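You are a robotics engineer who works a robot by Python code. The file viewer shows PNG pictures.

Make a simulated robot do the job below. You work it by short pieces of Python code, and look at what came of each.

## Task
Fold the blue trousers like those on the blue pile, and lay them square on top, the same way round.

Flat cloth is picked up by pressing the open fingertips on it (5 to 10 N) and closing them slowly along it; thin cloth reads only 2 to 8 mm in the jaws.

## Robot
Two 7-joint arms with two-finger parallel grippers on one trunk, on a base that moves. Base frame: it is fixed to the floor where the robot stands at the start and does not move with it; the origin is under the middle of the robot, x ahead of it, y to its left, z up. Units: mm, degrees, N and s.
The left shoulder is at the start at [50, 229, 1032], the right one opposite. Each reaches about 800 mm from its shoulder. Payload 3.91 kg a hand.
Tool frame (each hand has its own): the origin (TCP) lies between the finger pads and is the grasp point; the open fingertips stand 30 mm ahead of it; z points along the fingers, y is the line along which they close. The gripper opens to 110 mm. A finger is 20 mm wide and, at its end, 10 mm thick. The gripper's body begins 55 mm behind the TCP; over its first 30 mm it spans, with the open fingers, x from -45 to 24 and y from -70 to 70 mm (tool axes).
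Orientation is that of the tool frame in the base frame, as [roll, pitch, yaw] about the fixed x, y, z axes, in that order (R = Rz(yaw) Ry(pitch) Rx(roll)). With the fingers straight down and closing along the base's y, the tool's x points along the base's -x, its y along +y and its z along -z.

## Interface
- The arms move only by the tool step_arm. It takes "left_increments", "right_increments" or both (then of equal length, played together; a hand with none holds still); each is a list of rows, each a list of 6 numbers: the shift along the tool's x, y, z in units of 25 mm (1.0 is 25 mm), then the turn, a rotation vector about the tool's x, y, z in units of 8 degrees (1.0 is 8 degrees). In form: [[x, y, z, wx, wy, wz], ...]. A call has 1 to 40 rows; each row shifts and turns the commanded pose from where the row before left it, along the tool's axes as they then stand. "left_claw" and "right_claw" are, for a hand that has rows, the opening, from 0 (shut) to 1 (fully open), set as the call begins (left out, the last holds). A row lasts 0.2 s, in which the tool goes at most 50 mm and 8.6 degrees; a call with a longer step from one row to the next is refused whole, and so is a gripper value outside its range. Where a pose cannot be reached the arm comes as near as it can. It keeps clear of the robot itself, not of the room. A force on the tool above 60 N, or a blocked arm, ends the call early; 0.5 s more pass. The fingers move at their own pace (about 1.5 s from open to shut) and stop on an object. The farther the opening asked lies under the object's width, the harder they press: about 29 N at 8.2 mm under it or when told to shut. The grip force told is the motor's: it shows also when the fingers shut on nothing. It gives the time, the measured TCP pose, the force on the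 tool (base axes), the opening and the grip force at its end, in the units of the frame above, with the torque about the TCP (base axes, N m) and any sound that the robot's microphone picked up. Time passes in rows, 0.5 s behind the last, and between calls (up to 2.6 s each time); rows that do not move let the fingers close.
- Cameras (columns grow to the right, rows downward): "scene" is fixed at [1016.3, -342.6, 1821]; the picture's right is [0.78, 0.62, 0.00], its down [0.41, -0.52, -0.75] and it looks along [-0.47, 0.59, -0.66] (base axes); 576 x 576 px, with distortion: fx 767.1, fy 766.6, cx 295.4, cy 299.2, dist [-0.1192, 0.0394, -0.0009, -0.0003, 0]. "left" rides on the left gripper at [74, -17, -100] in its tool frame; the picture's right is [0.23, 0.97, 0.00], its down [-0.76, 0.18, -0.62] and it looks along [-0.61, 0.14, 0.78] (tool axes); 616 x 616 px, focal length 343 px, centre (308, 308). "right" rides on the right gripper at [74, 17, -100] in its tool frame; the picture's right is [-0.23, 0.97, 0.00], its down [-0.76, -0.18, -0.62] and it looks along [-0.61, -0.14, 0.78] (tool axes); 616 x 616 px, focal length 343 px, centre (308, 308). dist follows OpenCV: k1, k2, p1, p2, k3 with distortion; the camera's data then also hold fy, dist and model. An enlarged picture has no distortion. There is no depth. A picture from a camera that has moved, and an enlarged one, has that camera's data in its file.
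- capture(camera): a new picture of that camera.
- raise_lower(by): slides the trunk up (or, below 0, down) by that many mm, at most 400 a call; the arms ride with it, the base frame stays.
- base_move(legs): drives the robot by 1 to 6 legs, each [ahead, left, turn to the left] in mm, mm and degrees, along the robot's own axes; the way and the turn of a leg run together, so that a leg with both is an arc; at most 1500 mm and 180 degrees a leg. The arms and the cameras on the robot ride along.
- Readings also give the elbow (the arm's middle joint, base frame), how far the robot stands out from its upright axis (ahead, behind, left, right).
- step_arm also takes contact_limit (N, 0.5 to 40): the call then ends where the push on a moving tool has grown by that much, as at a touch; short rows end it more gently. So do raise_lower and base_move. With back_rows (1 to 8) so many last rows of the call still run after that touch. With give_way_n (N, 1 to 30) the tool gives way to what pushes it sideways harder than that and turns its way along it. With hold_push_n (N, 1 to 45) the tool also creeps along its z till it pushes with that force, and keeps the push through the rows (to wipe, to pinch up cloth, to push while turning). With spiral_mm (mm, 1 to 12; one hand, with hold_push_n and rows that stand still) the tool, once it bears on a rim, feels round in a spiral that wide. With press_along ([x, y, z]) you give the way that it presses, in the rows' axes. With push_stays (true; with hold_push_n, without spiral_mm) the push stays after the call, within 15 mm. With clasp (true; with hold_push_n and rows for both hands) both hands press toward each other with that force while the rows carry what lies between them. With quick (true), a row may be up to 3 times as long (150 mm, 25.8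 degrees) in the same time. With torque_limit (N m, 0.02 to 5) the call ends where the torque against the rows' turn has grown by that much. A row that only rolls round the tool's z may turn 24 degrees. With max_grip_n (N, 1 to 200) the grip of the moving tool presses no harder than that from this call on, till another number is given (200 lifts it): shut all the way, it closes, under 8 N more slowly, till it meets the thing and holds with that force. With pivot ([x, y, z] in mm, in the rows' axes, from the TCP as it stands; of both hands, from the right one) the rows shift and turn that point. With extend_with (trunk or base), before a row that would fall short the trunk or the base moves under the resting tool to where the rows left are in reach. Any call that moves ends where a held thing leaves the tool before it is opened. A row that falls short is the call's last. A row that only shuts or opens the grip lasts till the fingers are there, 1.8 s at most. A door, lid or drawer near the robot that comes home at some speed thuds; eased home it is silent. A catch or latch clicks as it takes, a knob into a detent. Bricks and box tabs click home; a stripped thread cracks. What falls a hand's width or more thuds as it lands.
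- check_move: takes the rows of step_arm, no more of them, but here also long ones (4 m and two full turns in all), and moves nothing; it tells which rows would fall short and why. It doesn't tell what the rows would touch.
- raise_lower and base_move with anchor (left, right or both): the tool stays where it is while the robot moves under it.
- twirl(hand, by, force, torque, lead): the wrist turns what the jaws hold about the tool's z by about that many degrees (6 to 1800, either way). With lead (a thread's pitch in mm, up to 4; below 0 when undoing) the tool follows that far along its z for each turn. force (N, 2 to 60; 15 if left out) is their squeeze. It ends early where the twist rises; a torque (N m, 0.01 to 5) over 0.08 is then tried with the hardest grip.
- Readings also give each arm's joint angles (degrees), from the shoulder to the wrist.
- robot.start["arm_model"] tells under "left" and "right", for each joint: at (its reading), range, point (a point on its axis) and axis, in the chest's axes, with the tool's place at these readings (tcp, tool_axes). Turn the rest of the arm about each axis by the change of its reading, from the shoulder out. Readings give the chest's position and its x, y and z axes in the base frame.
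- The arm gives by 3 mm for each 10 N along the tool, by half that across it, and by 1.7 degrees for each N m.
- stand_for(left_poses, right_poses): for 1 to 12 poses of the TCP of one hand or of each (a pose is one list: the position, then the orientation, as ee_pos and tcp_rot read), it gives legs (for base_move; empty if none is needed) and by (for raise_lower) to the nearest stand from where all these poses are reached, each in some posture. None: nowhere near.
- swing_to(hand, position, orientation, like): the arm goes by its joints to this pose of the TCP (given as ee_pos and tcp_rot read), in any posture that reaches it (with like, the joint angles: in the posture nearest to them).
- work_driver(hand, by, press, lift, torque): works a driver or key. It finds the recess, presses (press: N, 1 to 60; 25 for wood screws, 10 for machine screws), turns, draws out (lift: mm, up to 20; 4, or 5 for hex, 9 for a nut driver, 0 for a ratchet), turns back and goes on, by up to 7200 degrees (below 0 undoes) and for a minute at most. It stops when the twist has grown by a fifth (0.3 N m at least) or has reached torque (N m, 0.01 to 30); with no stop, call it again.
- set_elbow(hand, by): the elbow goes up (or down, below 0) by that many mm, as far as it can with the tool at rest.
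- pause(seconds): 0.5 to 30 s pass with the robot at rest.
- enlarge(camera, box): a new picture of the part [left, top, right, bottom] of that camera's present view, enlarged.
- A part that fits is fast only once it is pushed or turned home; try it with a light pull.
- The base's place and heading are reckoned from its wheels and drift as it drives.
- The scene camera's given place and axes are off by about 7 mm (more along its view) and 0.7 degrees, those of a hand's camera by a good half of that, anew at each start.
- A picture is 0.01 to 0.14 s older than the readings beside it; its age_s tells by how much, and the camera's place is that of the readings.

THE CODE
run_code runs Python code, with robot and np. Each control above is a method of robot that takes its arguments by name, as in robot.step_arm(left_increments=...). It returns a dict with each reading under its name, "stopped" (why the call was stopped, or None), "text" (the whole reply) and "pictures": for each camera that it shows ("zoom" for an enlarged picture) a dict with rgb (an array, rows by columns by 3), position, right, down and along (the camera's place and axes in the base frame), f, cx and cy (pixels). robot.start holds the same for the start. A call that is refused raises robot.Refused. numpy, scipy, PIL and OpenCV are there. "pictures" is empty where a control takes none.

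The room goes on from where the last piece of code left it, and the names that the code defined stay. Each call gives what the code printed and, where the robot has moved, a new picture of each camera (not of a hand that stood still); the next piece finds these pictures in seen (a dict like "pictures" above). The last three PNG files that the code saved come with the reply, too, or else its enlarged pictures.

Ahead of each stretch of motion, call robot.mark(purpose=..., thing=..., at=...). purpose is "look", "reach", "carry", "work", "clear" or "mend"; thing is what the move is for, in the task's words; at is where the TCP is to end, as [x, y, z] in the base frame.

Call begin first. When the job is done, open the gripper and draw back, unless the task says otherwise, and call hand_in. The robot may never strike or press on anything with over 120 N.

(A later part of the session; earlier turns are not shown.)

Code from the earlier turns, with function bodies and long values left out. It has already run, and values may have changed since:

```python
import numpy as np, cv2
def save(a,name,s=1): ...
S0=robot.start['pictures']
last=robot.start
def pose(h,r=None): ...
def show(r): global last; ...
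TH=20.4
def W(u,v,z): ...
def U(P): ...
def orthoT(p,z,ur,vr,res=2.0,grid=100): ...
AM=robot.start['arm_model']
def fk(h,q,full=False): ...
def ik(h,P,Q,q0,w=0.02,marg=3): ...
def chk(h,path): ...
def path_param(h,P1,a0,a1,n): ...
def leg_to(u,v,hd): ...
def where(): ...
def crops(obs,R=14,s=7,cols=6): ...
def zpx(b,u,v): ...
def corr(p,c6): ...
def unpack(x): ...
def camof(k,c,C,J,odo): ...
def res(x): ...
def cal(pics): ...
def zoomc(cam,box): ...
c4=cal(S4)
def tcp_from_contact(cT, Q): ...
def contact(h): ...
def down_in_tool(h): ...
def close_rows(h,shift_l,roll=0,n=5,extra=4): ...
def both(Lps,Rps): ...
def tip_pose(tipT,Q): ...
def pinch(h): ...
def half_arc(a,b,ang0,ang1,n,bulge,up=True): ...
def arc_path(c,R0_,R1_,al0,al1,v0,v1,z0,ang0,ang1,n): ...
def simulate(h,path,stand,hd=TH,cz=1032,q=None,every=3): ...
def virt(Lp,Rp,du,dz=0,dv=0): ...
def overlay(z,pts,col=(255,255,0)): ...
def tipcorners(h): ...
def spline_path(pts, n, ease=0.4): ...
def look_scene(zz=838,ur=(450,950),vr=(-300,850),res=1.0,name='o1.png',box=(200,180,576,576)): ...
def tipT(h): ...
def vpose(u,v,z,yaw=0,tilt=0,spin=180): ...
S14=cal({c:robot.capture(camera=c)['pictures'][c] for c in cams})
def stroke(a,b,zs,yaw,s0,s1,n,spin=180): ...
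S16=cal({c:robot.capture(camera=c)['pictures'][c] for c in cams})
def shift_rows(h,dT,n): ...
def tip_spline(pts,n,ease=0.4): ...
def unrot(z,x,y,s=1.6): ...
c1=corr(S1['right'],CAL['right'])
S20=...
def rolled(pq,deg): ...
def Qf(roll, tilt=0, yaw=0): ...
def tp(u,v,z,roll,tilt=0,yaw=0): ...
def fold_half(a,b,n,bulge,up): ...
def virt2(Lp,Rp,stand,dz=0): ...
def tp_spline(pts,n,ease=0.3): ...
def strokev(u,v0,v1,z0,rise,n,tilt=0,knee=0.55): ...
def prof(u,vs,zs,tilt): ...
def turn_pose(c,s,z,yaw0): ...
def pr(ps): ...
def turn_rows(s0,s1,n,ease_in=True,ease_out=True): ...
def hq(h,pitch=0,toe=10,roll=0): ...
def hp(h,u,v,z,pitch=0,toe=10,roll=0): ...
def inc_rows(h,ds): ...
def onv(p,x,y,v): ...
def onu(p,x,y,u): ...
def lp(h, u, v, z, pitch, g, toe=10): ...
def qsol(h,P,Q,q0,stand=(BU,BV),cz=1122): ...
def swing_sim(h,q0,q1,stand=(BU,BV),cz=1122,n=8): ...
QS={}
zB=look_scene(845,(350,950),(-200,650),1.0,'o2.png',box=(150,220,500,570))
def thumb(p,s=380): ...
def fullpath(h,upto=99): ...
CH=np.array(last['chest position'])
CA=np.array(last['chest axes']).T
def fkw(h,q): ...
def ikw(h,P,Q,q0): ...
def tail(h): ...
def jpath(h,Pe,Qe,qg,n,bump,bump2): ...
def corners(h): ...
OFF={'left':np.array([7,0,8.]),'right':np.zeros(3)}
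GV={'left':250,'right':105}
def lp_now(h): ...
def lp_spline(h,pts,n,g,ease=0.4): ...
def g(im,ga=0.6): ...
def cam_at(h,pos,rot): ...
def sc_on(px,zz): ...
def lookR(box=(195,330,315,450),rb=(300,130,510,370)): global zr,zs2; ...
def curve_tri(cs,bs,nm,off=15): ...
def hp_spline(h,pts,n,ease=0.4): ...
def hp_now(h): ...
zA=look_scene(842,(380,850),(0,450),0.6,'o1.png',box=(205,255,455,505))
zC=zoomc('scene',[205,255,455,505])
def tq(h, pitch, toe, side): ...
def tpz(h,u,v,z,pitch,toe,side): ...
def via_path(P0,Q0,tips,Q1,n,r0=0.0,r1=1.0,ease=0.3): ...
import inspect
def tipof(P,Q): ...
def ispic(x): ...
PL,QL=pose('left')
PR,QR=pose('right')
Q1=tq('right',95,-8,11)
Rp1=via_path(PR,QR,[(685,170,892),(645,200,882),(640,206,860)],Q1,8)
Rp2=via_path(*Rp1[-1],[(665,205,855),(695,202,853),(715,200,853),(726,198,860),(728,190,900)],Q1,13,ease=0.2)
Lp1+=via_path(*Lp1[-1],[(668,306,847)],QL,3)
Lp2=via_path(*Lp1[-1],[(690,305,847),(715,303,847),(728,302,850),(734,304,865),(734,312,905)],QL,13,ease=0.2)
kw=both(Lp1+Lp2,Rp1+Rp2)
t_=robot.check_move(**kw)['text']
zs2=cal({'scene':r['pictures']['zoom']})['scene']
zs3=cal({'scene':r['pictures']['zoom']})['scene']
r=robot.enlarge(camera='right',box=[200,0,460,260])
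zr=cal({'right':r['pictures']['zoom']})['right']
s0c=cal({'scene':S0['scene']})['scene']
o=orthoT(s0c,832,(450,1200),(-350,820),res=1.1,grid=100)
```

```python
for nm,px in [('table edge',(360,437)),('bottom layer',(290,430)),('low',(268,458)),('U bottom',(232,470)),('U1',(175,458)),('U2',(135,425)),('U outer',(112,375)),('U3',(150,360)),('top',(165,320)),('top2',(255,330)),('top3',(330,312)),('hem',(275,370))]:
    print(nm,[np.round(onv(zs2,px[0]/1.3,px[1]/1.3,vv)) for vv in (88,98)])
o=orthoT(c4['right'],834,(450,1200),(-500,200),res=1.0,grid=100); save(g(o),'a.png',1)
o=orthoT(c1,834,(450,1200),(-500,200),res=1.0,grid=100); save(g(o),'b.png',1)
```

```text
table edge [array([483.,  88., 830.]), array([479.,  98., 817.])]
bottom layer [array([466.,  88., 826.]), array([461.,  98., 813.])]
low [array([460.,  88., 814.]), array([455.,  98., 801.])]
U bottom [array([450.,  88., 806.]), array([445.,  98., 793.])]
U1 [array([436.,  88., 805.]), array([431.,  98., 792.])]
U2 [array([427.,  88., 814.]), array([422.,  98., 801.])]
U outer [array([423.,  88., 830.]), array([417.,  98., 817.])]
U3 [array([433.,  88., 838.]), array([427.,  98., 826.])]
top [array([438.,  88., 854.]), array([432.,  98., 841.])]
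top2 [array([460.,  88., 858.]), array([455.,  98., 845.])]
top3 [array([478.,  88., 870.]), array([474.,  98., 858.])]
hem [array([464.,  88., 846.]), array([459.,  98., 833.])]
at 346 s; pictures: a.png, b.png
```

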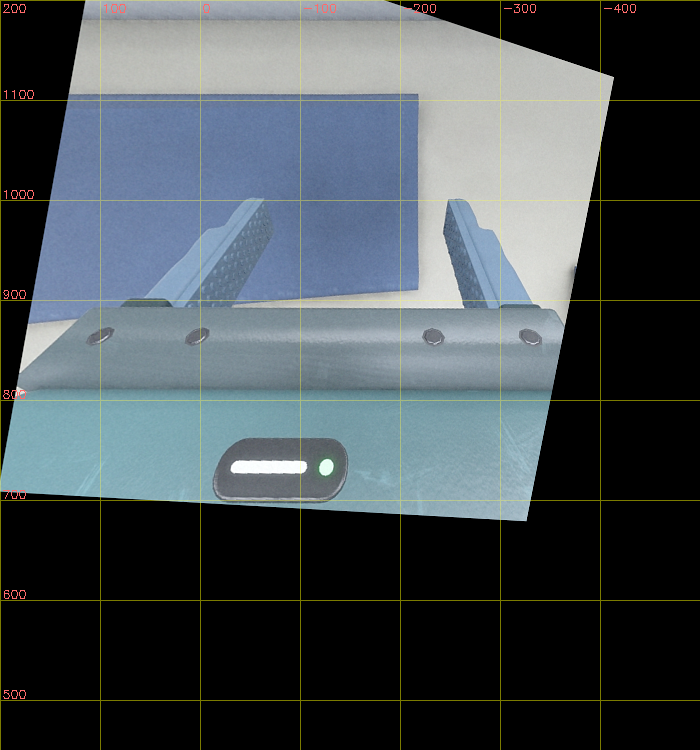

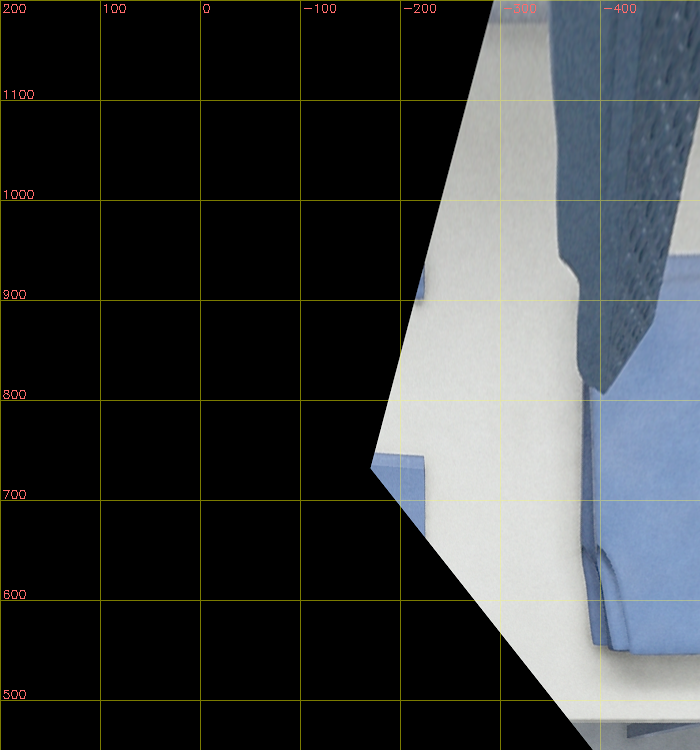

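```python
print(QS, OFF, GV)
print(CH, CA)
print(last['chest position'] if 'chest position' in last else [k for k in last.keys()])
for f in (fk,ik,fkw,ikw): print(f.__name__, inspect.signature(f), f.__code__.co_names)
import dis
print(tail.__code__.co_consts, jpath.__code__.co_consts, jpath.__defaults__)
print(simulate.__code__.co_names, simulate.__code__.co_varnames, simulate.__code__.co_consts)
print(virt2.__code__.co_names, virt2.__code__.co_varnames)
```

```text
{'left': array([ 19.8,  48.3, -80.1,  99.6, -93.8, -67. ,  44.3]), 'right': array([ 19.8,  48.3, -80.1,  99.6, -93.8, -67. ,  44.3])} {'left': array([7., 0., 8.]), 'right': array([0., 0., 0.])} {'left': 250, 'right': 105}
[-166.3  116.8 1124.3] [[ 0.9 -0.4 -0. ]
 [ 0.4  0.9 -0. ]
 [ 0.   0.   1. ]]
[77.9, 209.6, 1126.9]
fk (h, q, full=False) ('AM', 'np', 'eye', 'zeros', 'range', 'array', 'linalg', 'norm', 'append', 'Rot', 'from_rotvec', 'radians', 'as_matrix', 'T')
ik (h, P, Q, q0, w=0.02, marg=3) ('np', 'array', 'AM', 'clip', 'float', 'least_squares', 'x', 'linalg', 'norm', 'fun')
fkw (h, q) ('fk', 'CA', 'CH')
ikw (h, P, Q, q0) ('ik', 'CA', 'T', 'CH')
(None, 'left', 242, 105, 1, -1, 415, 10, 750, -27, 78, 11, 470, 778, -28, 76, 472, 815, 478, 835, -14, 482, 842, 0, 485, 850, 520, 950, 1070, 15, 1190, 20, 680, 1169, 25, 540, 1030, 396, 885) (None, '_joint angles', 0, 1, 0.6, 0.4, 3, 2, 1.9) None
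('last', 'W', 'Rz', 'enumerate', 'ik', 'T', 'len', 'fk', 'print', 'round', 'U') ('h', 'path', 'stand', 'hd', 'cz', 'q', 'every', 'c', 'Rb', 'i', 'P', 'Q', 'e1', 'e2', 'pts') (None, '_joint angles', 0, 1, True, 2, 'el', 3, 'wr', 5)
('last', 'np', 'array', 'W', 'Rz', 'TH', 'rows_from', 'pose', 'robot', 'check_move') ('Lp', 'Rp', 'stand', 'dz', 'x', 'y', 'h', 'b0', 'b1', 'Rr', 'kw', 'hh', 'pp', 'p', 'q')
at 346 s; pictures: none, as the robot has not moved
```

```python
print({k:(v if k!='joints' else None) for k,v in AM['left'].items()} if isinstance(AM['left'],dict) else AM['left'])
try:
    for j in AM['left']['joints']: print(j['range'])
    for j in AM['right']['joints']: print(j['range'])
except Exception as e: print(e)
for h in ('left','right'):
    tl=tail(h); print(h,len(tl))
    for P,Q in tl: print(np.round(tipof(P,Q)), round(np.degrees(-np.arcsin(Q[2,2]))))
```

```text
{'at': [21.2, 122.72, -4.94, 104.56, 124.63, -98.56, 9.38], 'range': [[-66.0, 170.0], [-23.0, 147.0], [-147.0, 147.0], [2.0, 144.0], [-164.0, 164.0], [-115.0, 115.0], [-172.0, 172.0]], 'point': [[50.0, 164.6, 0.0], [50.0, 229.0, 0.0], [31.8, 307.2, 46.9], [8.5, 490.7, 162.1], [103.0, 491.3, 188.3], [301.6, 457.3, 220.3], [302.0, 457.3, 165.3]], 'axis': [[0.0, -1.0, 0.0], [0.9323, 0.0, 0.3616], [0.1954, -0.8413, -0.5039], [0.2228, 0.5385, -0.8126], [-0.9735, 0.1665, -0.1566], [-0.1685, -0.9857, -0.0001], [-0.0077, 0.0013, 1.0]], 'slides': [False, False, False, False, False, False, False], 'tcp': [303.0, 457.1, 30.3], 'tool_axes': [[-1.0, 0.0056, -0.0077], [0.0056, 1.0, -0.0012], [0.0077, -0.0013, -1.0]]}
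'joints'
left 12
[398. 255. 785.] -27
[452. 245. 812.] -28
[454. 245. 849.] -28
[469. 244. 872.] -14
[482. 242. 880.] 0
[485. 242. 850.] 0
[520. 242. 950.] 10
[ 520.  242. 1070.] 15
[ 520.  242. 1190.] 20
[ 680.  242. 1169.] 25
[ 540.  242. 1030.] 20
[396. 242. 885.] 15
right 12
[398.  92. 785.] -27
[452. 102. 812.] -28
[454. 102. 849.] -28
[469. 103. 872.] -14
[482. 105. 880.] 0
[485. 105. 850.] 0
[520. 105. 950.] 10
[ 520.  105. 1070.] 15
[ 520.  105. 1190.] 20
[ 680.  105. 1169.] 25
[ 540.  105. 1030.] 20
[396. 105. 885.] 15
at 346 s; pictures: none, as the robot has not moved
```

```python
GV={'left':262,'right':116}
def fullpath(h):
    vv=GV[h]; sg=1 if h=='left' else -1
    P=[lp(h,385,vv+sg*13,742,-22,78,10),lp(h,430,vv+sg*6,752,-27,78,10),lp(h,463,vv,766,-30,78,10),lp(h,470,vv,804,-28,78,10),lp(h,475,vv,835,-5,78,10),lp(h,492,vv,837,1,78,10),
       hp(h,492,vv,845,1,10),hp(h,520,vv,950,10,10),hp(h,520,vv,1070,15,10),hp(h,520,vv,1190,20,10),hp(h,600,vv,1190,22,10),hp(h,680,vv,1169,25,10),hp(h,540,vv,1030,20,10),hp(h,396,vv,885,15,10),hp(h,320,vv,885,15,10)]
    return P
for h in ('left','right'):
    print(h); simulate(h,fullpath(h),(-110,189),cz=1124,q=QS[h],every=1)
```

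```text
left
left 0 [ 22.   25.9 -80.2  78.7 -98.1 -73.3  42.6] 0.0 0.0 el [ 50.8 535.8 858.8] wr [169.7 312.9 695.7]
left 1 [  27.1   20.1  -80.    66.9 -100.5  -74.6   49.5] 0.0 0.0 el [ 78.6 506.2 860.4] wr [219.5 305.1 686.8]
left 2 [  30.9   16.1  -79.6   59.1 -101.6  -74.9   53.7] 0.0 0.0 el [ 99.  484.9 865.7] wr [256.2 298.5 689.7]
left 3 [ 32.1  21.1 -77.4  71.7 -97.  -68.9  45.7] 0.0 0.0 el [101.2 511.6 875.5] wr [260.7 298.9 735.1]
left 4 [ 40.1  31.2 -77.7  97.7 -55.8 -57.   14.3] 0.0 0.0 el [120.4 561.9 916.1] wr [255.8 300.6 854.6]
left 5 [ 44.   31.  -77.   97.6 -43.7 -54.7   7.8] 0.0 0.0 el [134.9 560.9 928.9] wr [276.  300.  879.8]
left 6 [ 41.9  29.5 -78.1  92.8 -49.  -53.5  12.8] 0.0 0.0 el [129.6 553.7 918.8] wr [275.4 300.1 848.8]
left 7 [ 58.9  32.8 -76.6 103.6 -13.2 -58.3  -8.4] 0.0 0.0 el [174.4 569.6 987.9] wr [306.6 299.5 988.2]
left 8 [ 74.3  32.9 -70.6 108.4  13.5 -67.9 -22.3] 0.0 0.0 el [ 202.3  570.5 1057.3] wr [ 310.7  298.8 1126.9]
left 9 [ 89.4  28.2 -62.8 100.8  35.2 -77.2 -34.7] 0.0 0.0 el [ 221.6  549.  1130. ] wr [ 316.4  297.8 1265.2]
left 10 [ 91.2  20.9 -63.5  78.6  37.9 -66.6 -44.6] 0.0 0.0 el [ 235.7  511.8 1139.4] wr [ 399.1  297.3 1272.4]
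left 11 [ 93.6   8.7 -63.   47.8  43.3 -54.1 -59.3] 0.0 0.0 el [ 247.9  447.6 1152.3] wr [ 483.6  296.5 1262. ]
left 12 [ 66.6  29.  -63.8 102.1  14.3 -66.2 -30.6] 0.0 0.0 el [ 200.4  552.4 1021. ] wr [ 336.4  297.8 1105.3]
left 13 [ 40.4  37.1 -75.8 122.4 -24.1 -70.5 -10.8] 0.0 0.0 el [111.6 589.7 930.3] wr [186.7 298.8 941.9]
left 14 [ 33.6  38.8 -80.5 133.7 -33.4 -79.9 -11.4] 0.0 0.0 el [ 83.3 597.  914.4] wr [110.7 298.8 941.9]
right
right 0 [ 22.   25.9 -80.2  78.7 -98.1 -73.3  42.6] 0.0 0.0 el [  50.7 -157.8  858.7] wr [169.7  65.1 695.8]
right 1 [  27.1   20.1  -80.    66.9 -100.5  -74.6   49.5] 0.0 0.0 el [  78.6 -128.2  860.3] wr [219.5  73.  686.9]
right 2 [  30.9   16.1  -79.6   59.2 -101.6  -74.9   53.7] 0.0 0.0 el [  99.  -106.9  865.6] wr [256.1  79.6 689.8]
right 3 [ 32.1  21.2 -77.4  71.7 -97.  -69.   45.7] 0.0 0.0 el [ 101.2 -133.6  875.4] wr [260.6  79.2 735.2]
right 4 [ 40.1  31.2 -77.7  97.8 -55.9 -57.   14.3] 0.0 0.0 el [ 120.5 -183.9  916. ] wr [255.8  77.4 854.7]
right 5 [ 44.   31.  -77.   97.7 -43.7 -54.7   7.8] 0.0 0.0 el [ 134.9 -182.9  928.8] wr [276.   78.  879.9]
right 6 [ 41.9  29.5 -78.1  92.9 -49.  -53.6  12.8] 0.0 0.0 el [ 129.7 -175.7  918.7] wr [275.4  77.9 848.9]
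right 7 [ 58.9  32.8 -76.6 103.7 -13.2 -58.3  -8.4] 0.0 0.0 el [ 174.5 -191.6  987.8] wr [306.6  78.4 988.3]
right 8 [ 74.3  32.9 -70.6 108.4  13.5 -68.  -22.3] 0.0 0.0 el [ 202.4 -192.5 1057.2] wr [ 310.7   79.1 1127. ]
right 9 [ 89.3  28.3 -62.8 100.9  35.1 -77.2 -34.7] 0.0 0.0 el [ 221.6 -171.  1130. ] wr [ 316.4   80.1 1265.3]
right 10 [ 91.2  20.9 -63.5  78.6  37.9 -66.6 -44.6] 0.0 0.0 el [ 235.8 -133.8 1139.3] wr [ 399.1   80.6 1272.5]
right 11 [ 93.6   8.8 -63.   47.9  43.3 -54.1 -59.3] 0.0 0.0 el [ 248.   -69.6 1152.3] wr [ 483.6   81.4 1262. ]
right 12 [ 66.6  29.  -63.8 102.1  14.3 -66.3 -30.6] 0.0 0.0 el [ 200.5 -174.4 1020.9] wr [ 336.4   80.1 1105.3]
right 13 [ 40.4  37.1 -75.8 122.4 -24.2 -70.5 -10.8] 0.0 0.0 el [ 111.7 -211.7  930.1] wr [186.7  79.1 942. ]
right 14 [ 33.6  38.8 -80.5 133.8 -33.4 -79.9 -11.4] 0.0 0.0 el [  83.3 -218.9  914.3] wr [110.7  79.1 942. ]
at 346 s; pictures: none, as the robot has not moved
```

```python
robot.mark(purpose='reach',thing='blue trousers',at=[float(x) for x in W(470,189,810)])
lg=leg_to(-112,189,TH); print(lg)
r=robot.base_move(legs=[lg] if np.ndim(lg)==1 else lg); show(r); print(where())
r=robot.enlarge(camera='scene',box=[195,270,445,470])
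zs3=cal({'scene':r['pictures']['zoom']})['scene']; save(g(zs3['rgb']),'z1.png',1.5)
o=orthoT(zs3,852,(400,800),(20,400),res=0.45,grid=50); save(g(o),'a.png',1)
```

```text
[-257.325170885391, 18.921629563959844, -0.20000000000000284]
stopped: None t 348.3
left [336.9, 478.6, 934.1] [179.0, 9.9, 102.8] F [1.3, 0.0, 0.0] gap 44.4 gf 0.0 
    q [90.0, 25.7, -91.2, 63.0, 98.6, -83.1, -60.3] el [34.0, 580.0, 1127.0]
right [378.5, 352.2, 928.6] [173.6, 10.8, -78.6] F [-0.4, 0.2, 0.2] gap 13.1 gf 0.0 
    q [98.9, -3.6, -119.9, 39.8, -48.0, 75.3, 132.9] el [234.1, 80.9, 1164.9]
base [-167.1, 141.4, 19.9] chest [-166.3, 140.8, 1126.8] out [660.0, 300.0, 410.0, 300.0]
base T [-107.3  190.8] -0.5
left tcp T [482.6 331.1 934.1] tip T [482.4 326.  904.6]
right tcp T [477.5 198.2 928.6] tip T [475.1 204.2 899.3]
None
at 348 s; pictures: scene, right, left, z1.png, a.png
```

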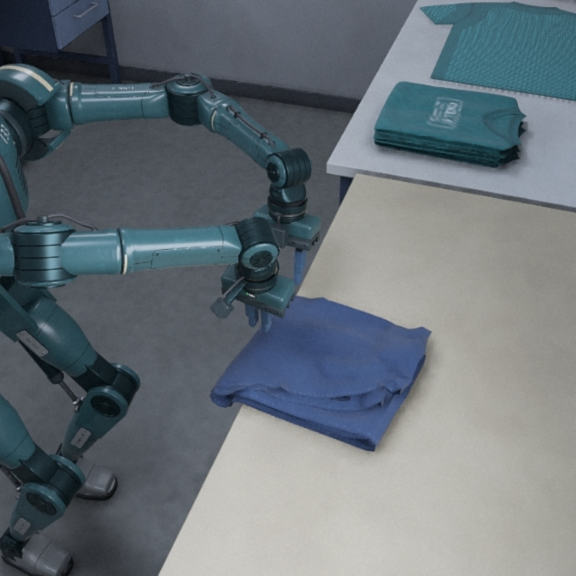

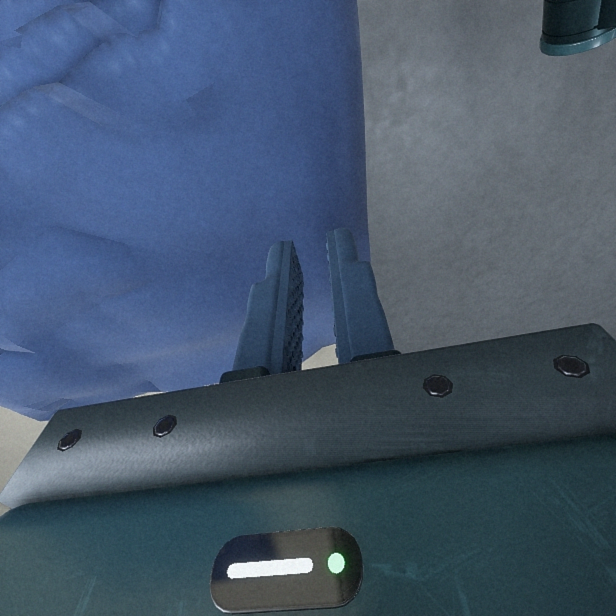

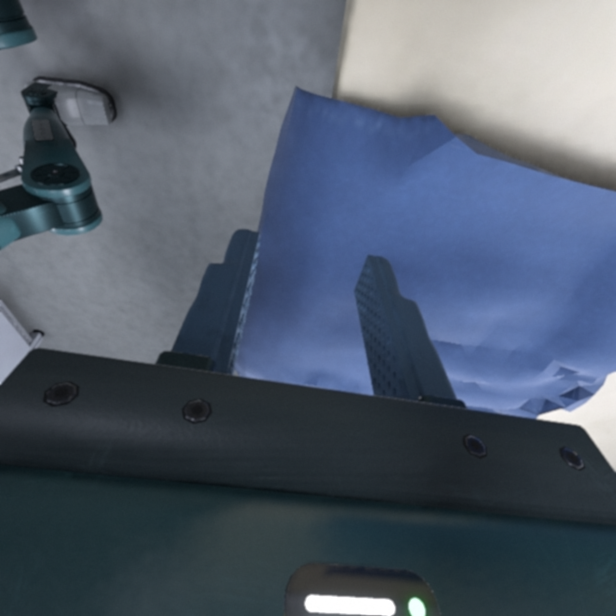

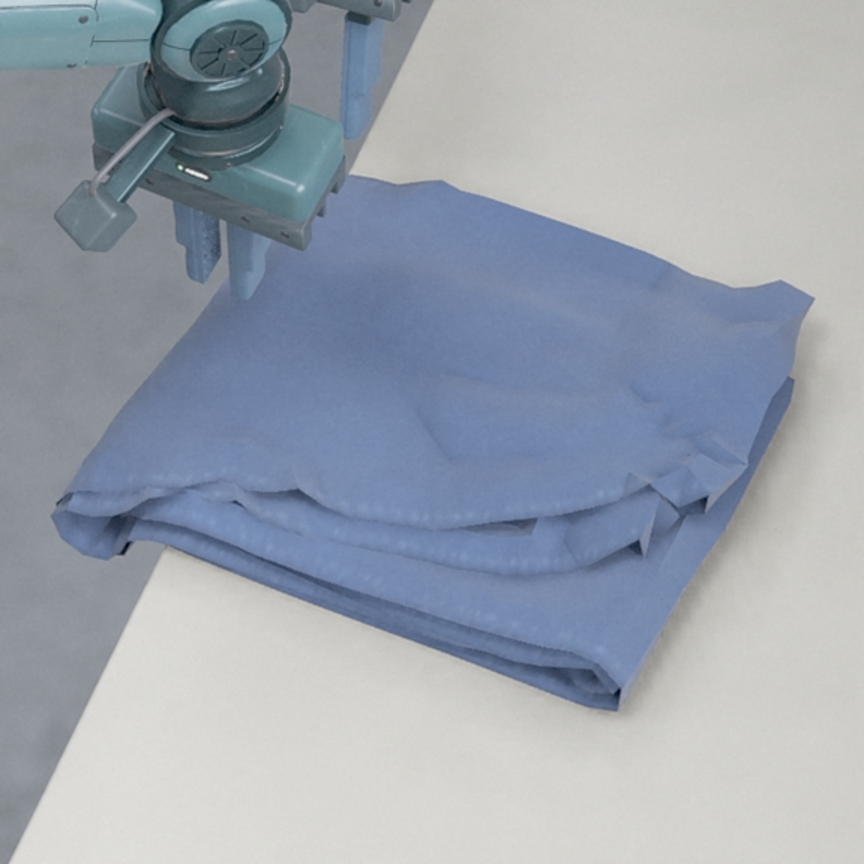

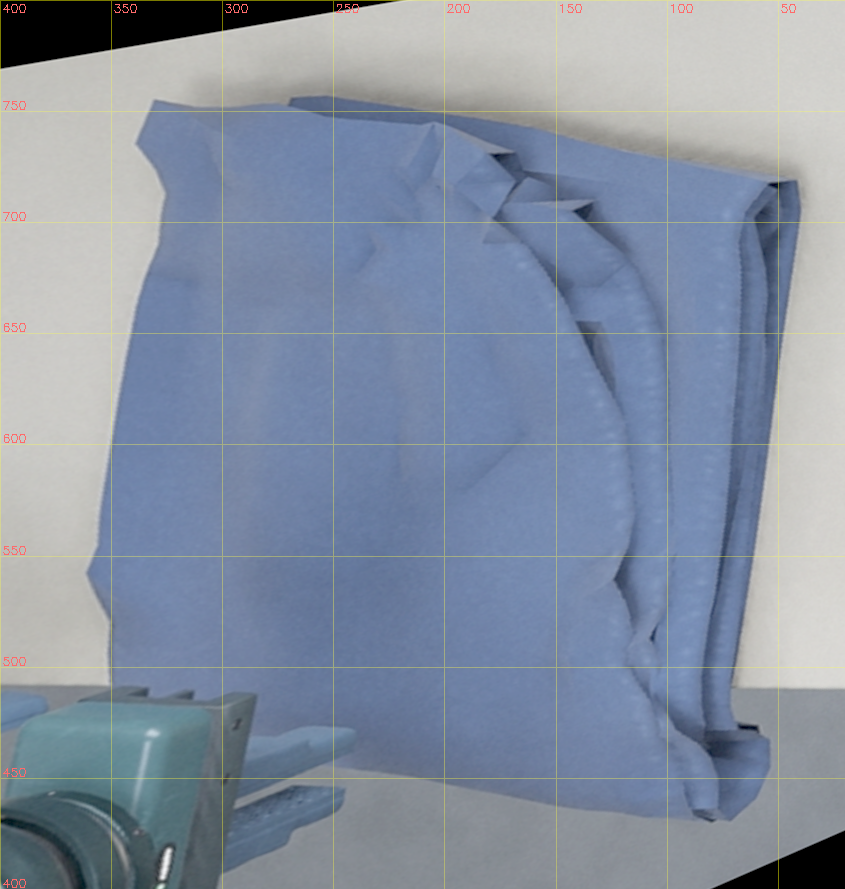

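```python
outs=[]
for nm,pp,vr in [('S14',S14['scene'],(300,830)),('S16',S16['scene'],(-100,430)),('S20',S20['scene'],(-100,430)),('zA',zA,(-50,480)),('zB',zB,(-50,480)),('zC',zC,(-50,480))]:
    o=orthoT(pp,845,(400,930),vr,res=1.1,grid=100); o=g(o).copy()
    import cv2
    cv2.putText(o,nm,(200,30),cv2.FONT_HERSHEY_SIMPLEX,0.8,(255,0,0),2); outs.append(o)
m=np.vstack([np.hstack(outs[:3]),np.hstack(outs[3:])]); save(m,'m.png',1)
r=robot.enlarge(camera='scene',box=[370,300,450,400]); zs4=cal({'scene':r['pictures']['zoom']})['scene']; save(g(zs4['rgb']),'z2.png',1.4)
r=robot.enlarge(camera='left',box=[270,60,530,260]); save(g(r['pictures']['zoom']['rgb'],0.5),'z3.png',1.4)
```

```text
at 348 s; pictures: m.png, z2.png, z3.png
```

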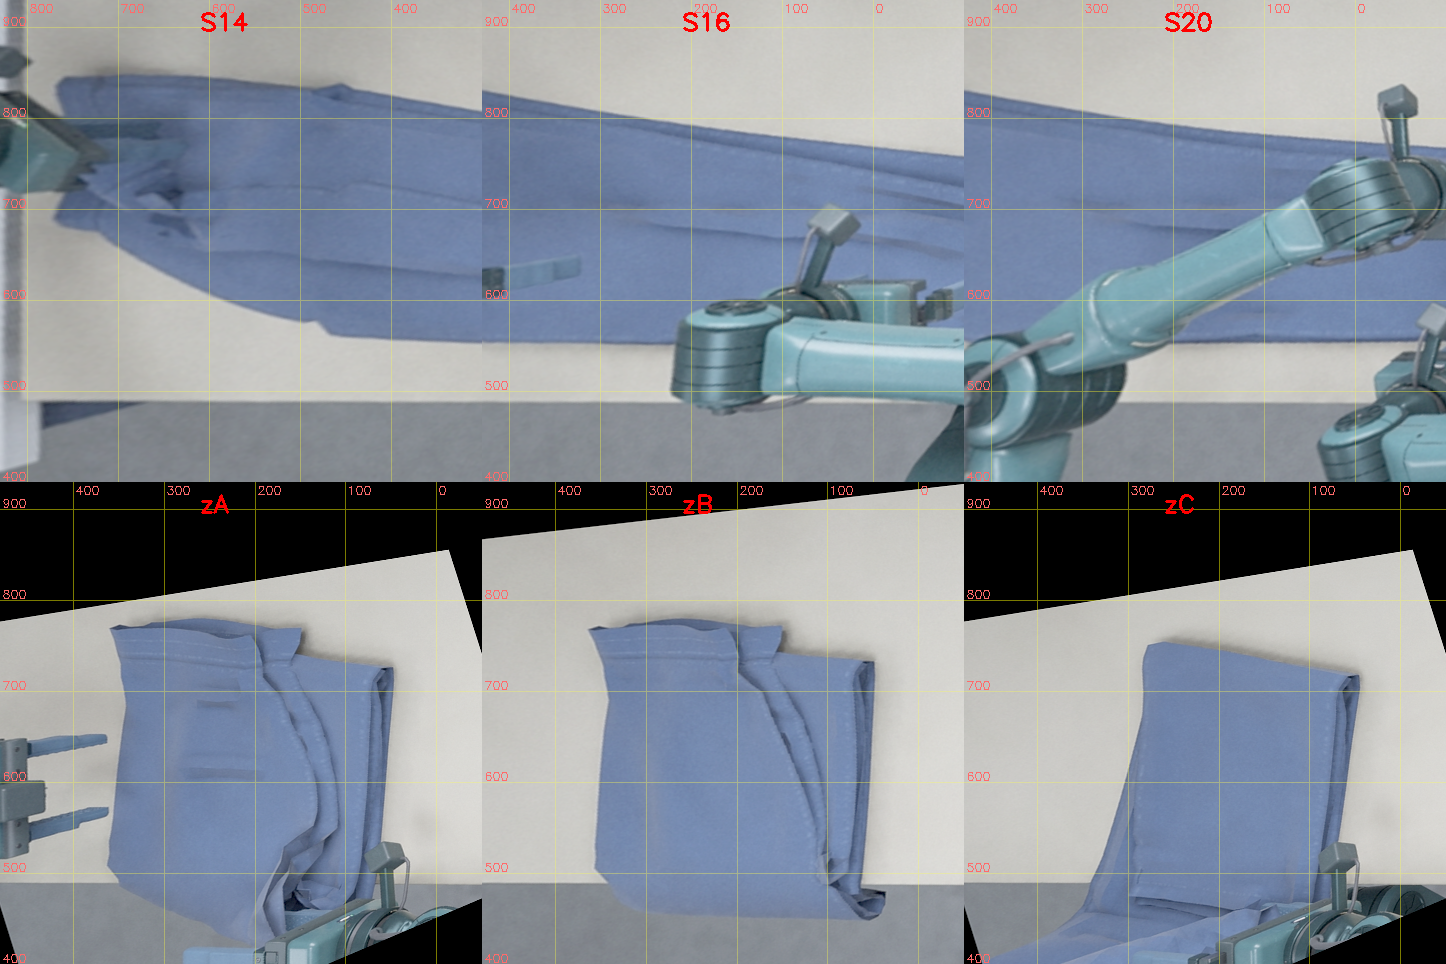

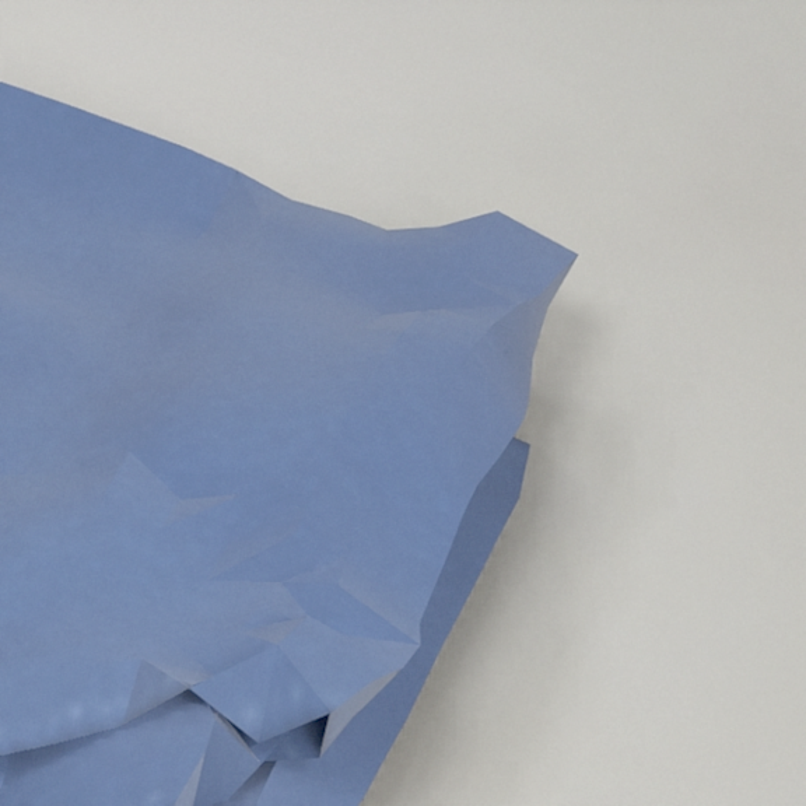

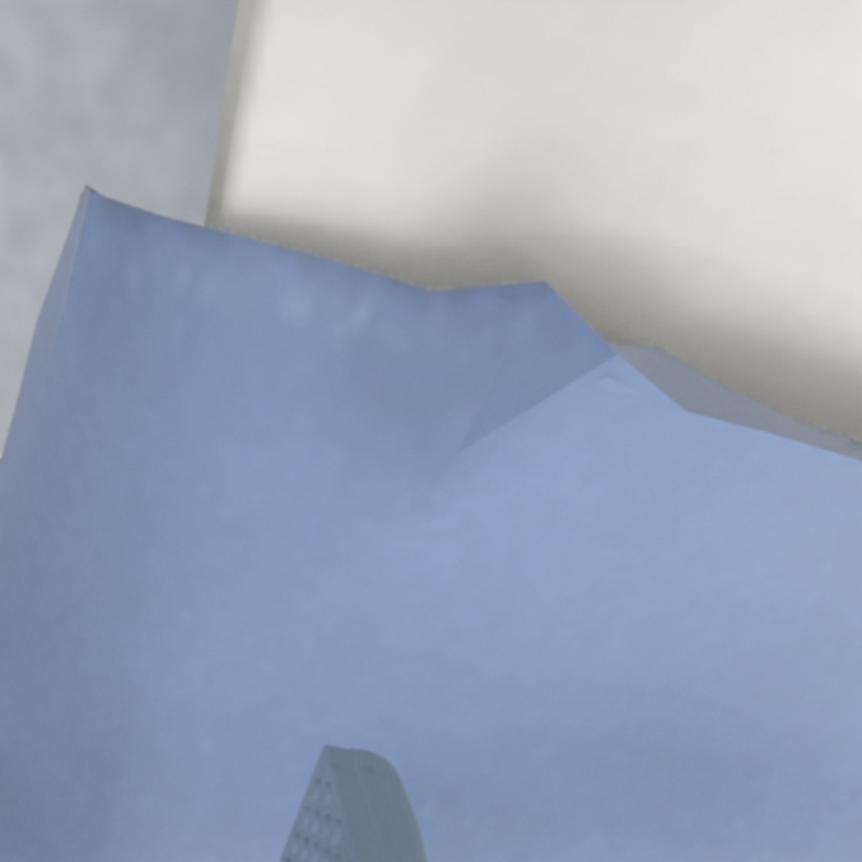

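```python
PL,QL=pose('left'); PR,QR=pose('right')
QLn=tq('left',78,7,6); QRn=tq('right',78,-6,6)
Lp=via_path(PL,QL,[(520,298,895),(547,282,878),(549,280,853)],QLn,7)
Rp=via_path(PR,QR,[(510,172,895),(535,156,881),(537,155,857)],QRn,7)
Lp+=via_path(*Lp[-1],[(535,282,852),(517,284,852)],QLn,6,ease=0.3)
Rp+=via_path(*Rp[-1],[(523,157,856),(507,159,856)],QRn,6,ease=0.3)
Lp+=via_path(*Lp[-1],[(513,285,866),(505,288,900)],QLn,3,ease=0.2)
Rp+=via_path(*Rp[-1],[(503,159,870),(495,156,903)],QRn,3,ease=0.2)
kw=both(Lp,Rp); t_=robot.check_move(**kw)['text']; print(t_[:400])
if t_.startswith('every row'):
    robot.mark(purpose='mend',thing='blue trousers',at=[float(x) for x in Rp[-1][0]])
    r=robot.step_arm(**kw,left_claw=0.12); show(r); print(where())
    r=robot.enlarge(camera='scene',box=[195,270,445,470])
    zs3=cal({'scene':r['pictures']['zoom']})['scene']; save(g(zs3['rgb']),'z1.png',1.5)
    o=orthoT(zs3,852,(400,800),(20,400),res=0.45,grid=50); save(g(o),'a.png',1)
```

```text
every row is in reach
stopped: None t 351.9
left [364.9, 447.1, 929.6] [167.3, 5.8, 103.4] F [1.1, 0.0, 0.0] gap 13.4 gf 0.1 
    q [90.4, 23.2, -93.3, 69.3, 87.6, -73.8, -49.1] el [42.8, 569.9, 1128.0]
right [404.1, 313.9, 931.8] [-168.6, 5.7, -75.6] F [-0.4, -0.2, 0.1] gap 13.1 gf 0.0 
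    q [107.3, 5.7, -124.9, 63.8, -64.6, 58.9, 145.8] el [243.9, 30.1, 1209.1]
base [-167.4, 141.3, 19.9] chest [-166.9, 140.7, 1127.5] out [650.0, 300.0, 400.0, 320.0]
  * left joints allow a turn about the tool's z of [120.0, -220.0]
  * right joints allow a turn about the tool's z of [30.0, -320.0]
base T [-107.6  190.8] -0.5
left tcp T [497.9 291.9 929.6] tip T [504.  288.1 900.5]
right tcp T [488.2 153.4 931.8] tip T [494.4 155.6 902.5]
None
at 352 s; pictures: scene, right, left, z1.png, a.png
```

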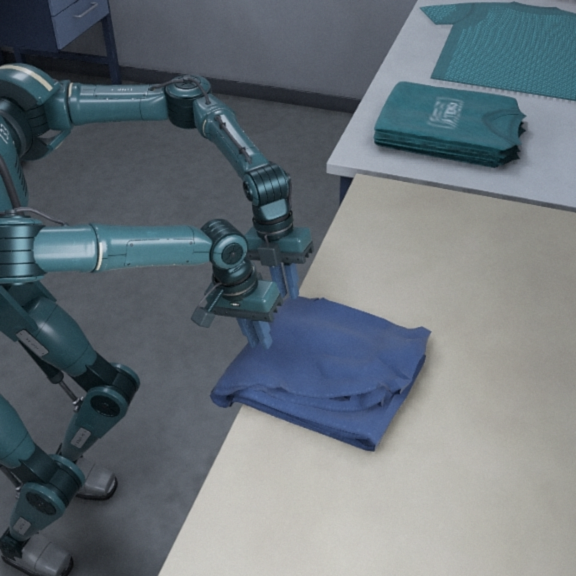

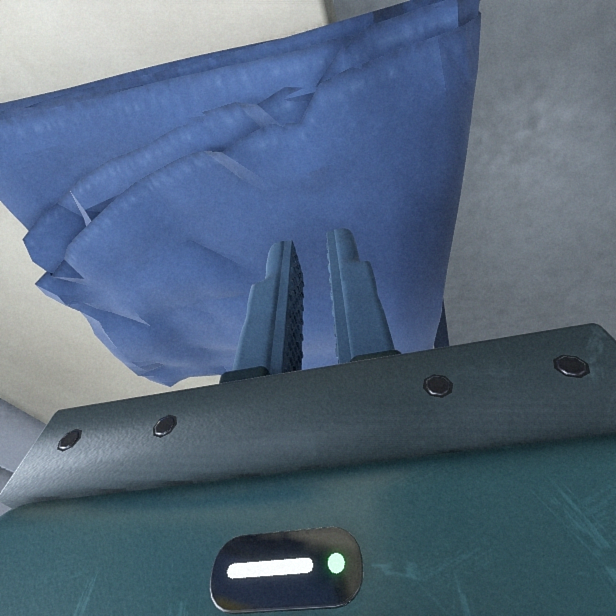

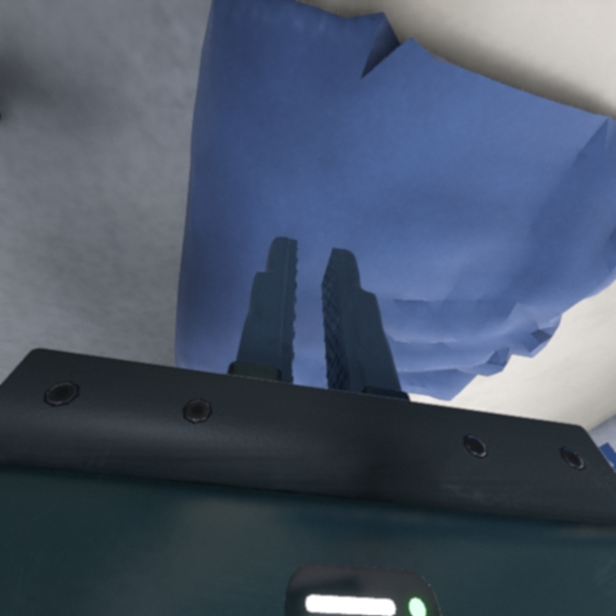

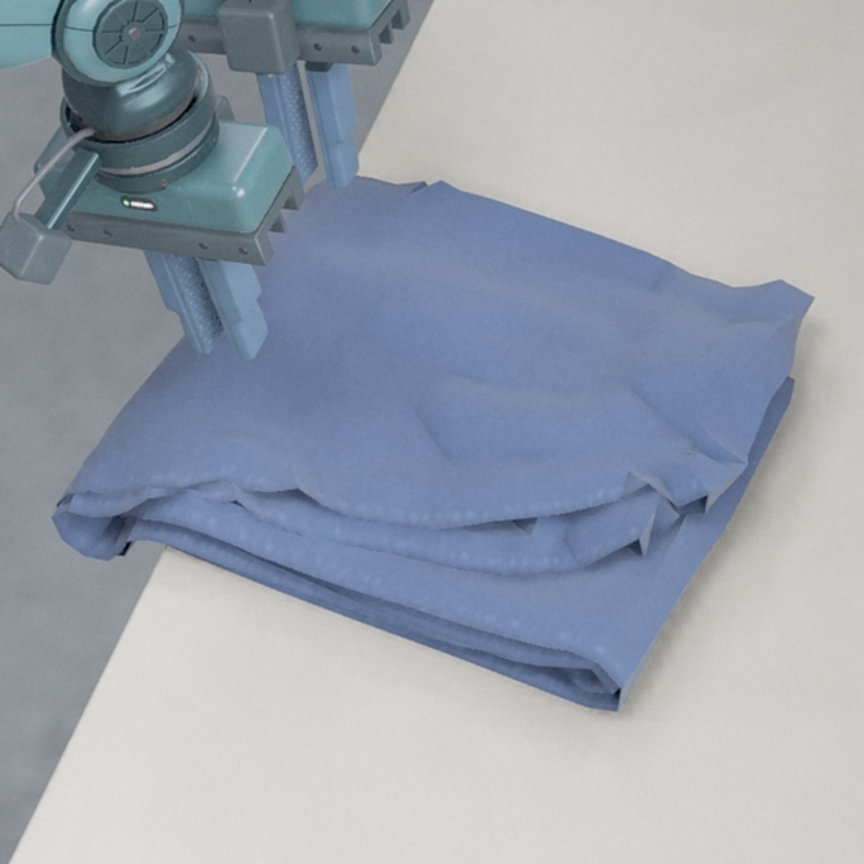

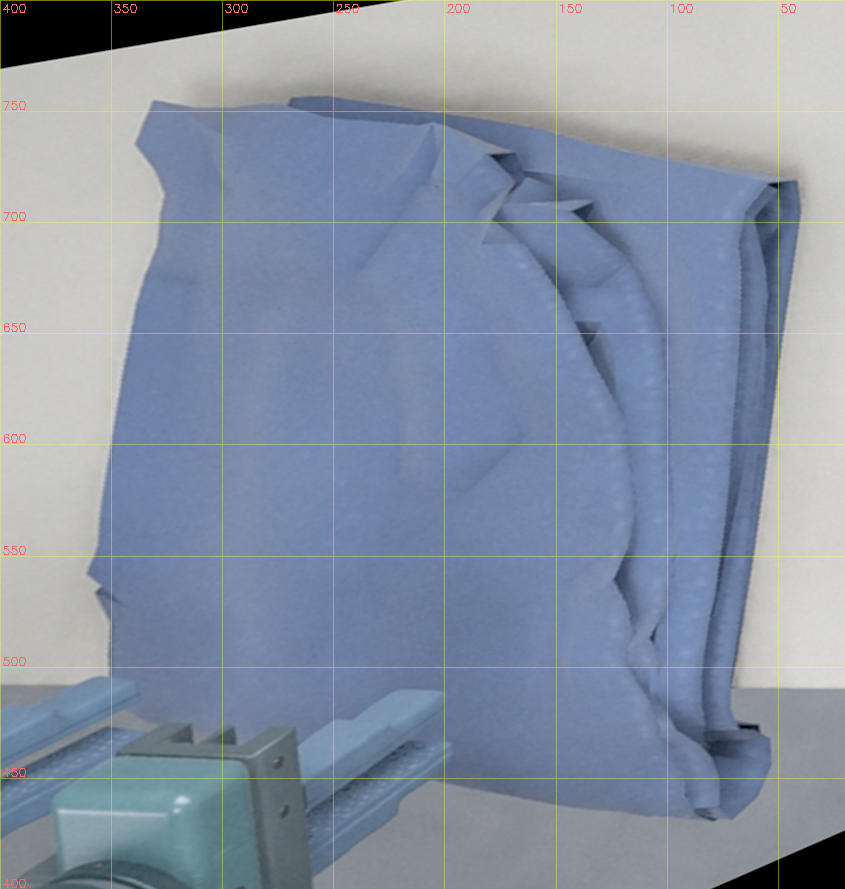

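```python
F0={h:np.array(last[h+'_force']) for h in ('left','right')}
PL,QL=pose('left'); PR,QR=pose('right')
Lp=via_path(PL,QL,[(535,278,890),(551,272,868),(552,272,846)],QLn,6)
Rp=via_path(PR,QR,[(525,156,892),(541,155,870),(542,155,849)],QRn,6)
Lp+=[Lp[-1]]*2; Rp+=[Rp[-1]]*2
r=robot.step_arm(**both(Lp,Rp)); show(r); print(where())
print({h:np.round(np.array(last[h+'_force'])-F0[h],1) for h in F0})
r=robot.enlarge(camera='scene',box=[230,290,330,390]); save(g(r['pictures']['zoom']['rgb']),'z1.png',1.4)
```

```text
stopped: None t 353.8
left [415.4, 448.7, 875.4] [167.0, 6.3, 103.4] F [1.0, -0.2, 0.5] gap 13.3 gf 0.1 
    q [85.0, 11.4, -94.2, 46.0, 89.3, -68.5, -60.7] el [76.8, 516.1, 1097.1]
right [449.3, 330.7, 878.5] [-168.7, 5.9, -75.5] F [0.1, 0.1, 0.4] gap 13.1 gf 0.2 
    q [94.8, -2.1, -123.5, 39.5, -63.4, 61.0, 132.9] el [238.9, 73.1, 1140.0]
base [-167.4, 141.3, 19.9] chest [-166.8, 140.6, 1125.5] out [700.0, 300.0, 340.0, 300.0]
  * left joints allow a turn about the tool's z of [110.0, -230.0]
  * right joints allow a turn about the tool's z of [40.0, -300.0]
base T [-107.6  190.8] -0.5
left tcp T [545.8 275.8 875.4] tip T [552.1 271.8 846.3]
right tcp T [536.4 153.3 878.5] tip T [542.6 155.7 849.2]
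None
{'left': array([-0.1, -0.2,  0.5]), 'right': array([0.5, 0.3, 0.3])}
at 354 s; pictures: scene, right, left, z1.png
```

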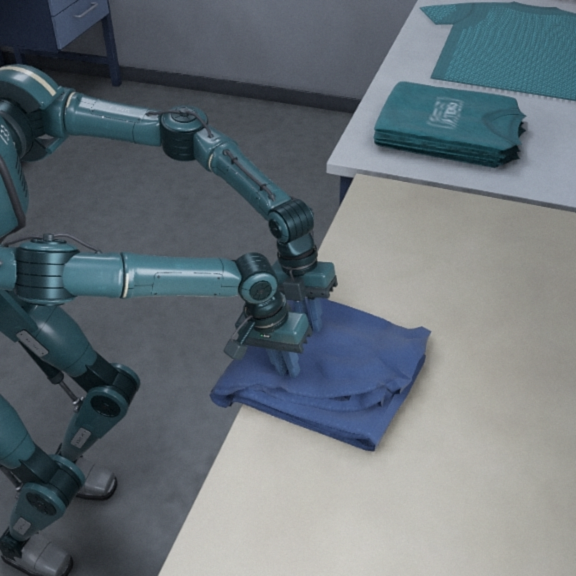

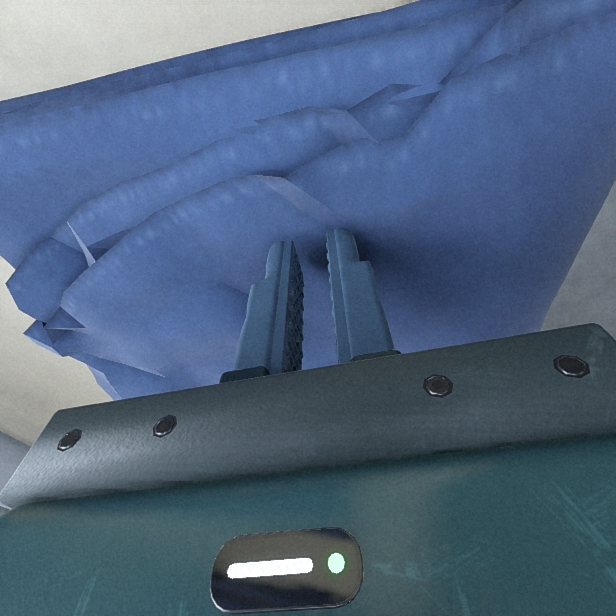

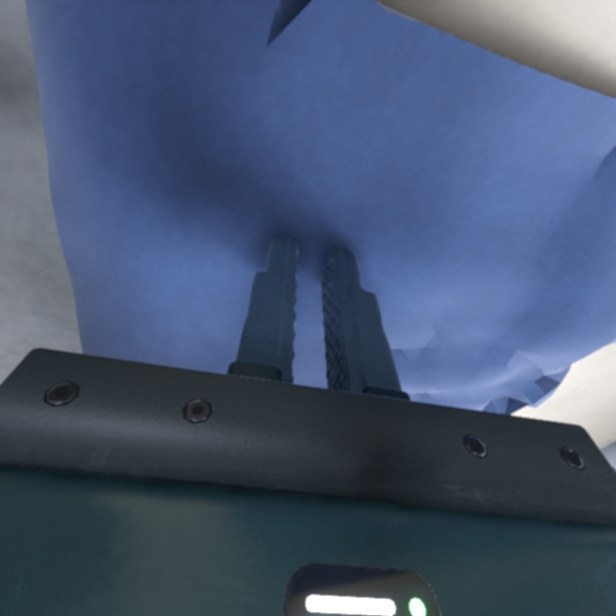

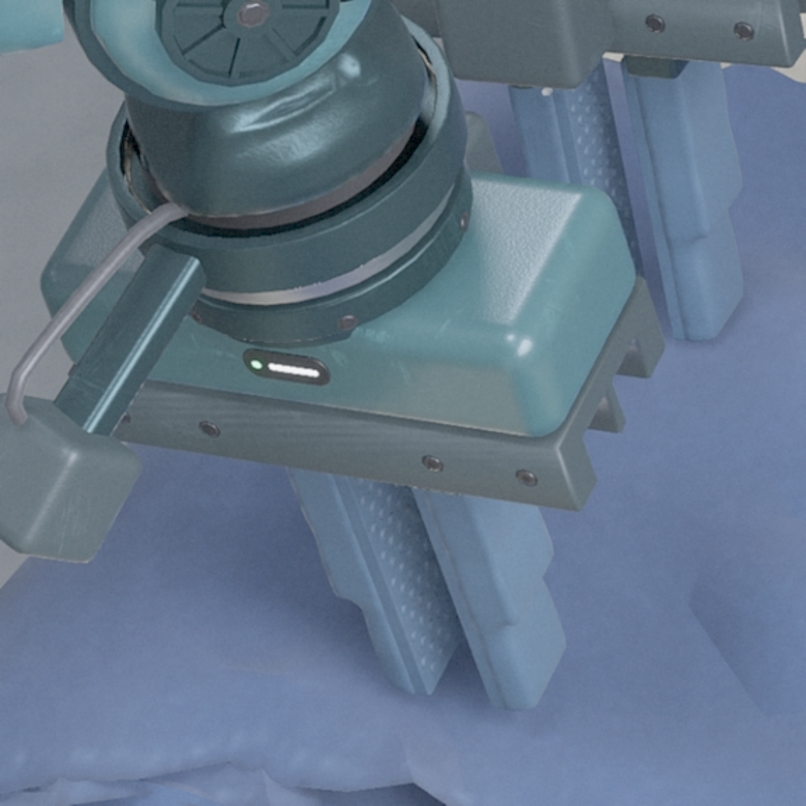

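```python
dl=[(0,0,-2),(-4,0.5,0),(-6,0.8,0),(-7,0.9,0),(-7,0.9,0),(-5,0.7,0),(-2,0,0),(0,0,0),(0,0,0)]
dr=[(0,0,-2.5),(-4,0.5,0),(-6,0.8,0),(-7,0.9,0),(-7,0.9,0),(-5,0.7,0),(-2,0,0),(0,0,0),(0,0,0)]
r=robot.step_arm(left_increments=inc_rows('left',dl),right_increments=inc_rows('right',dr)); show(r); print(where())
print({h:np.round(np.array(last[h+'_force'])-F0[h],1) for h in F0})
r=robot.enlarge(camera='scene',box=[195,270,445,470])
zs3=cal({'scene':r['pictures']['zoom']})['scene']; save(g(zs3['rgb']),'z1.png',1.5)
o=orthoT(zs3,852,(400,800),(20,400),res=0.45,grid=50); save(g(o),'a.png',1)
```

```text
stopped: None t 355.8
left [385.1, 442.1, 873.7] [166.9, 6.2, 103.4] F [2.0, 0.2, 1.0] gap 13.2 gf 0.1 
    q [85.3, 18.4, -95.2, 60.9, 86.2, -67.9, -52.2] el [56.9, 549.1, 1098.8]
right [418.9, 322.6, 876.4] [-168.8, 6.3, -75.5] F [-0.1, 0.0, 0.4] gap 13.1 gf 0.0 
    q [99.3, 2.6, -125.5, 55.2, -65.8, 56.2, 142.3] el [246.9, 49.1, 1164.0]
base [-167.4, 141.3, 19.9] chest [-166.8, 140.5, 1125.4] out [670.0, 300.0, 370.0, 300.0]
  * left joints allow a turn about the tool's z of [120.0, -220.0]
  * right joints allow a turn about the tool's z of [30.0, -310.0]
base T [-107.6  190.8] -0.5
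left tcp T [515.1 280.1 873.7] tip T [521.4 276.2 844.7]
right tcp T [505.1 156.4 876.4] tip T [511.2 159.  847.1]
None
{'left': array([0.9, 0.2, 1. ]), 'right': array([0.3, 0.2, 0.3])}
at 356 s; pictures: scene, right, left, z1.png, a.png
```

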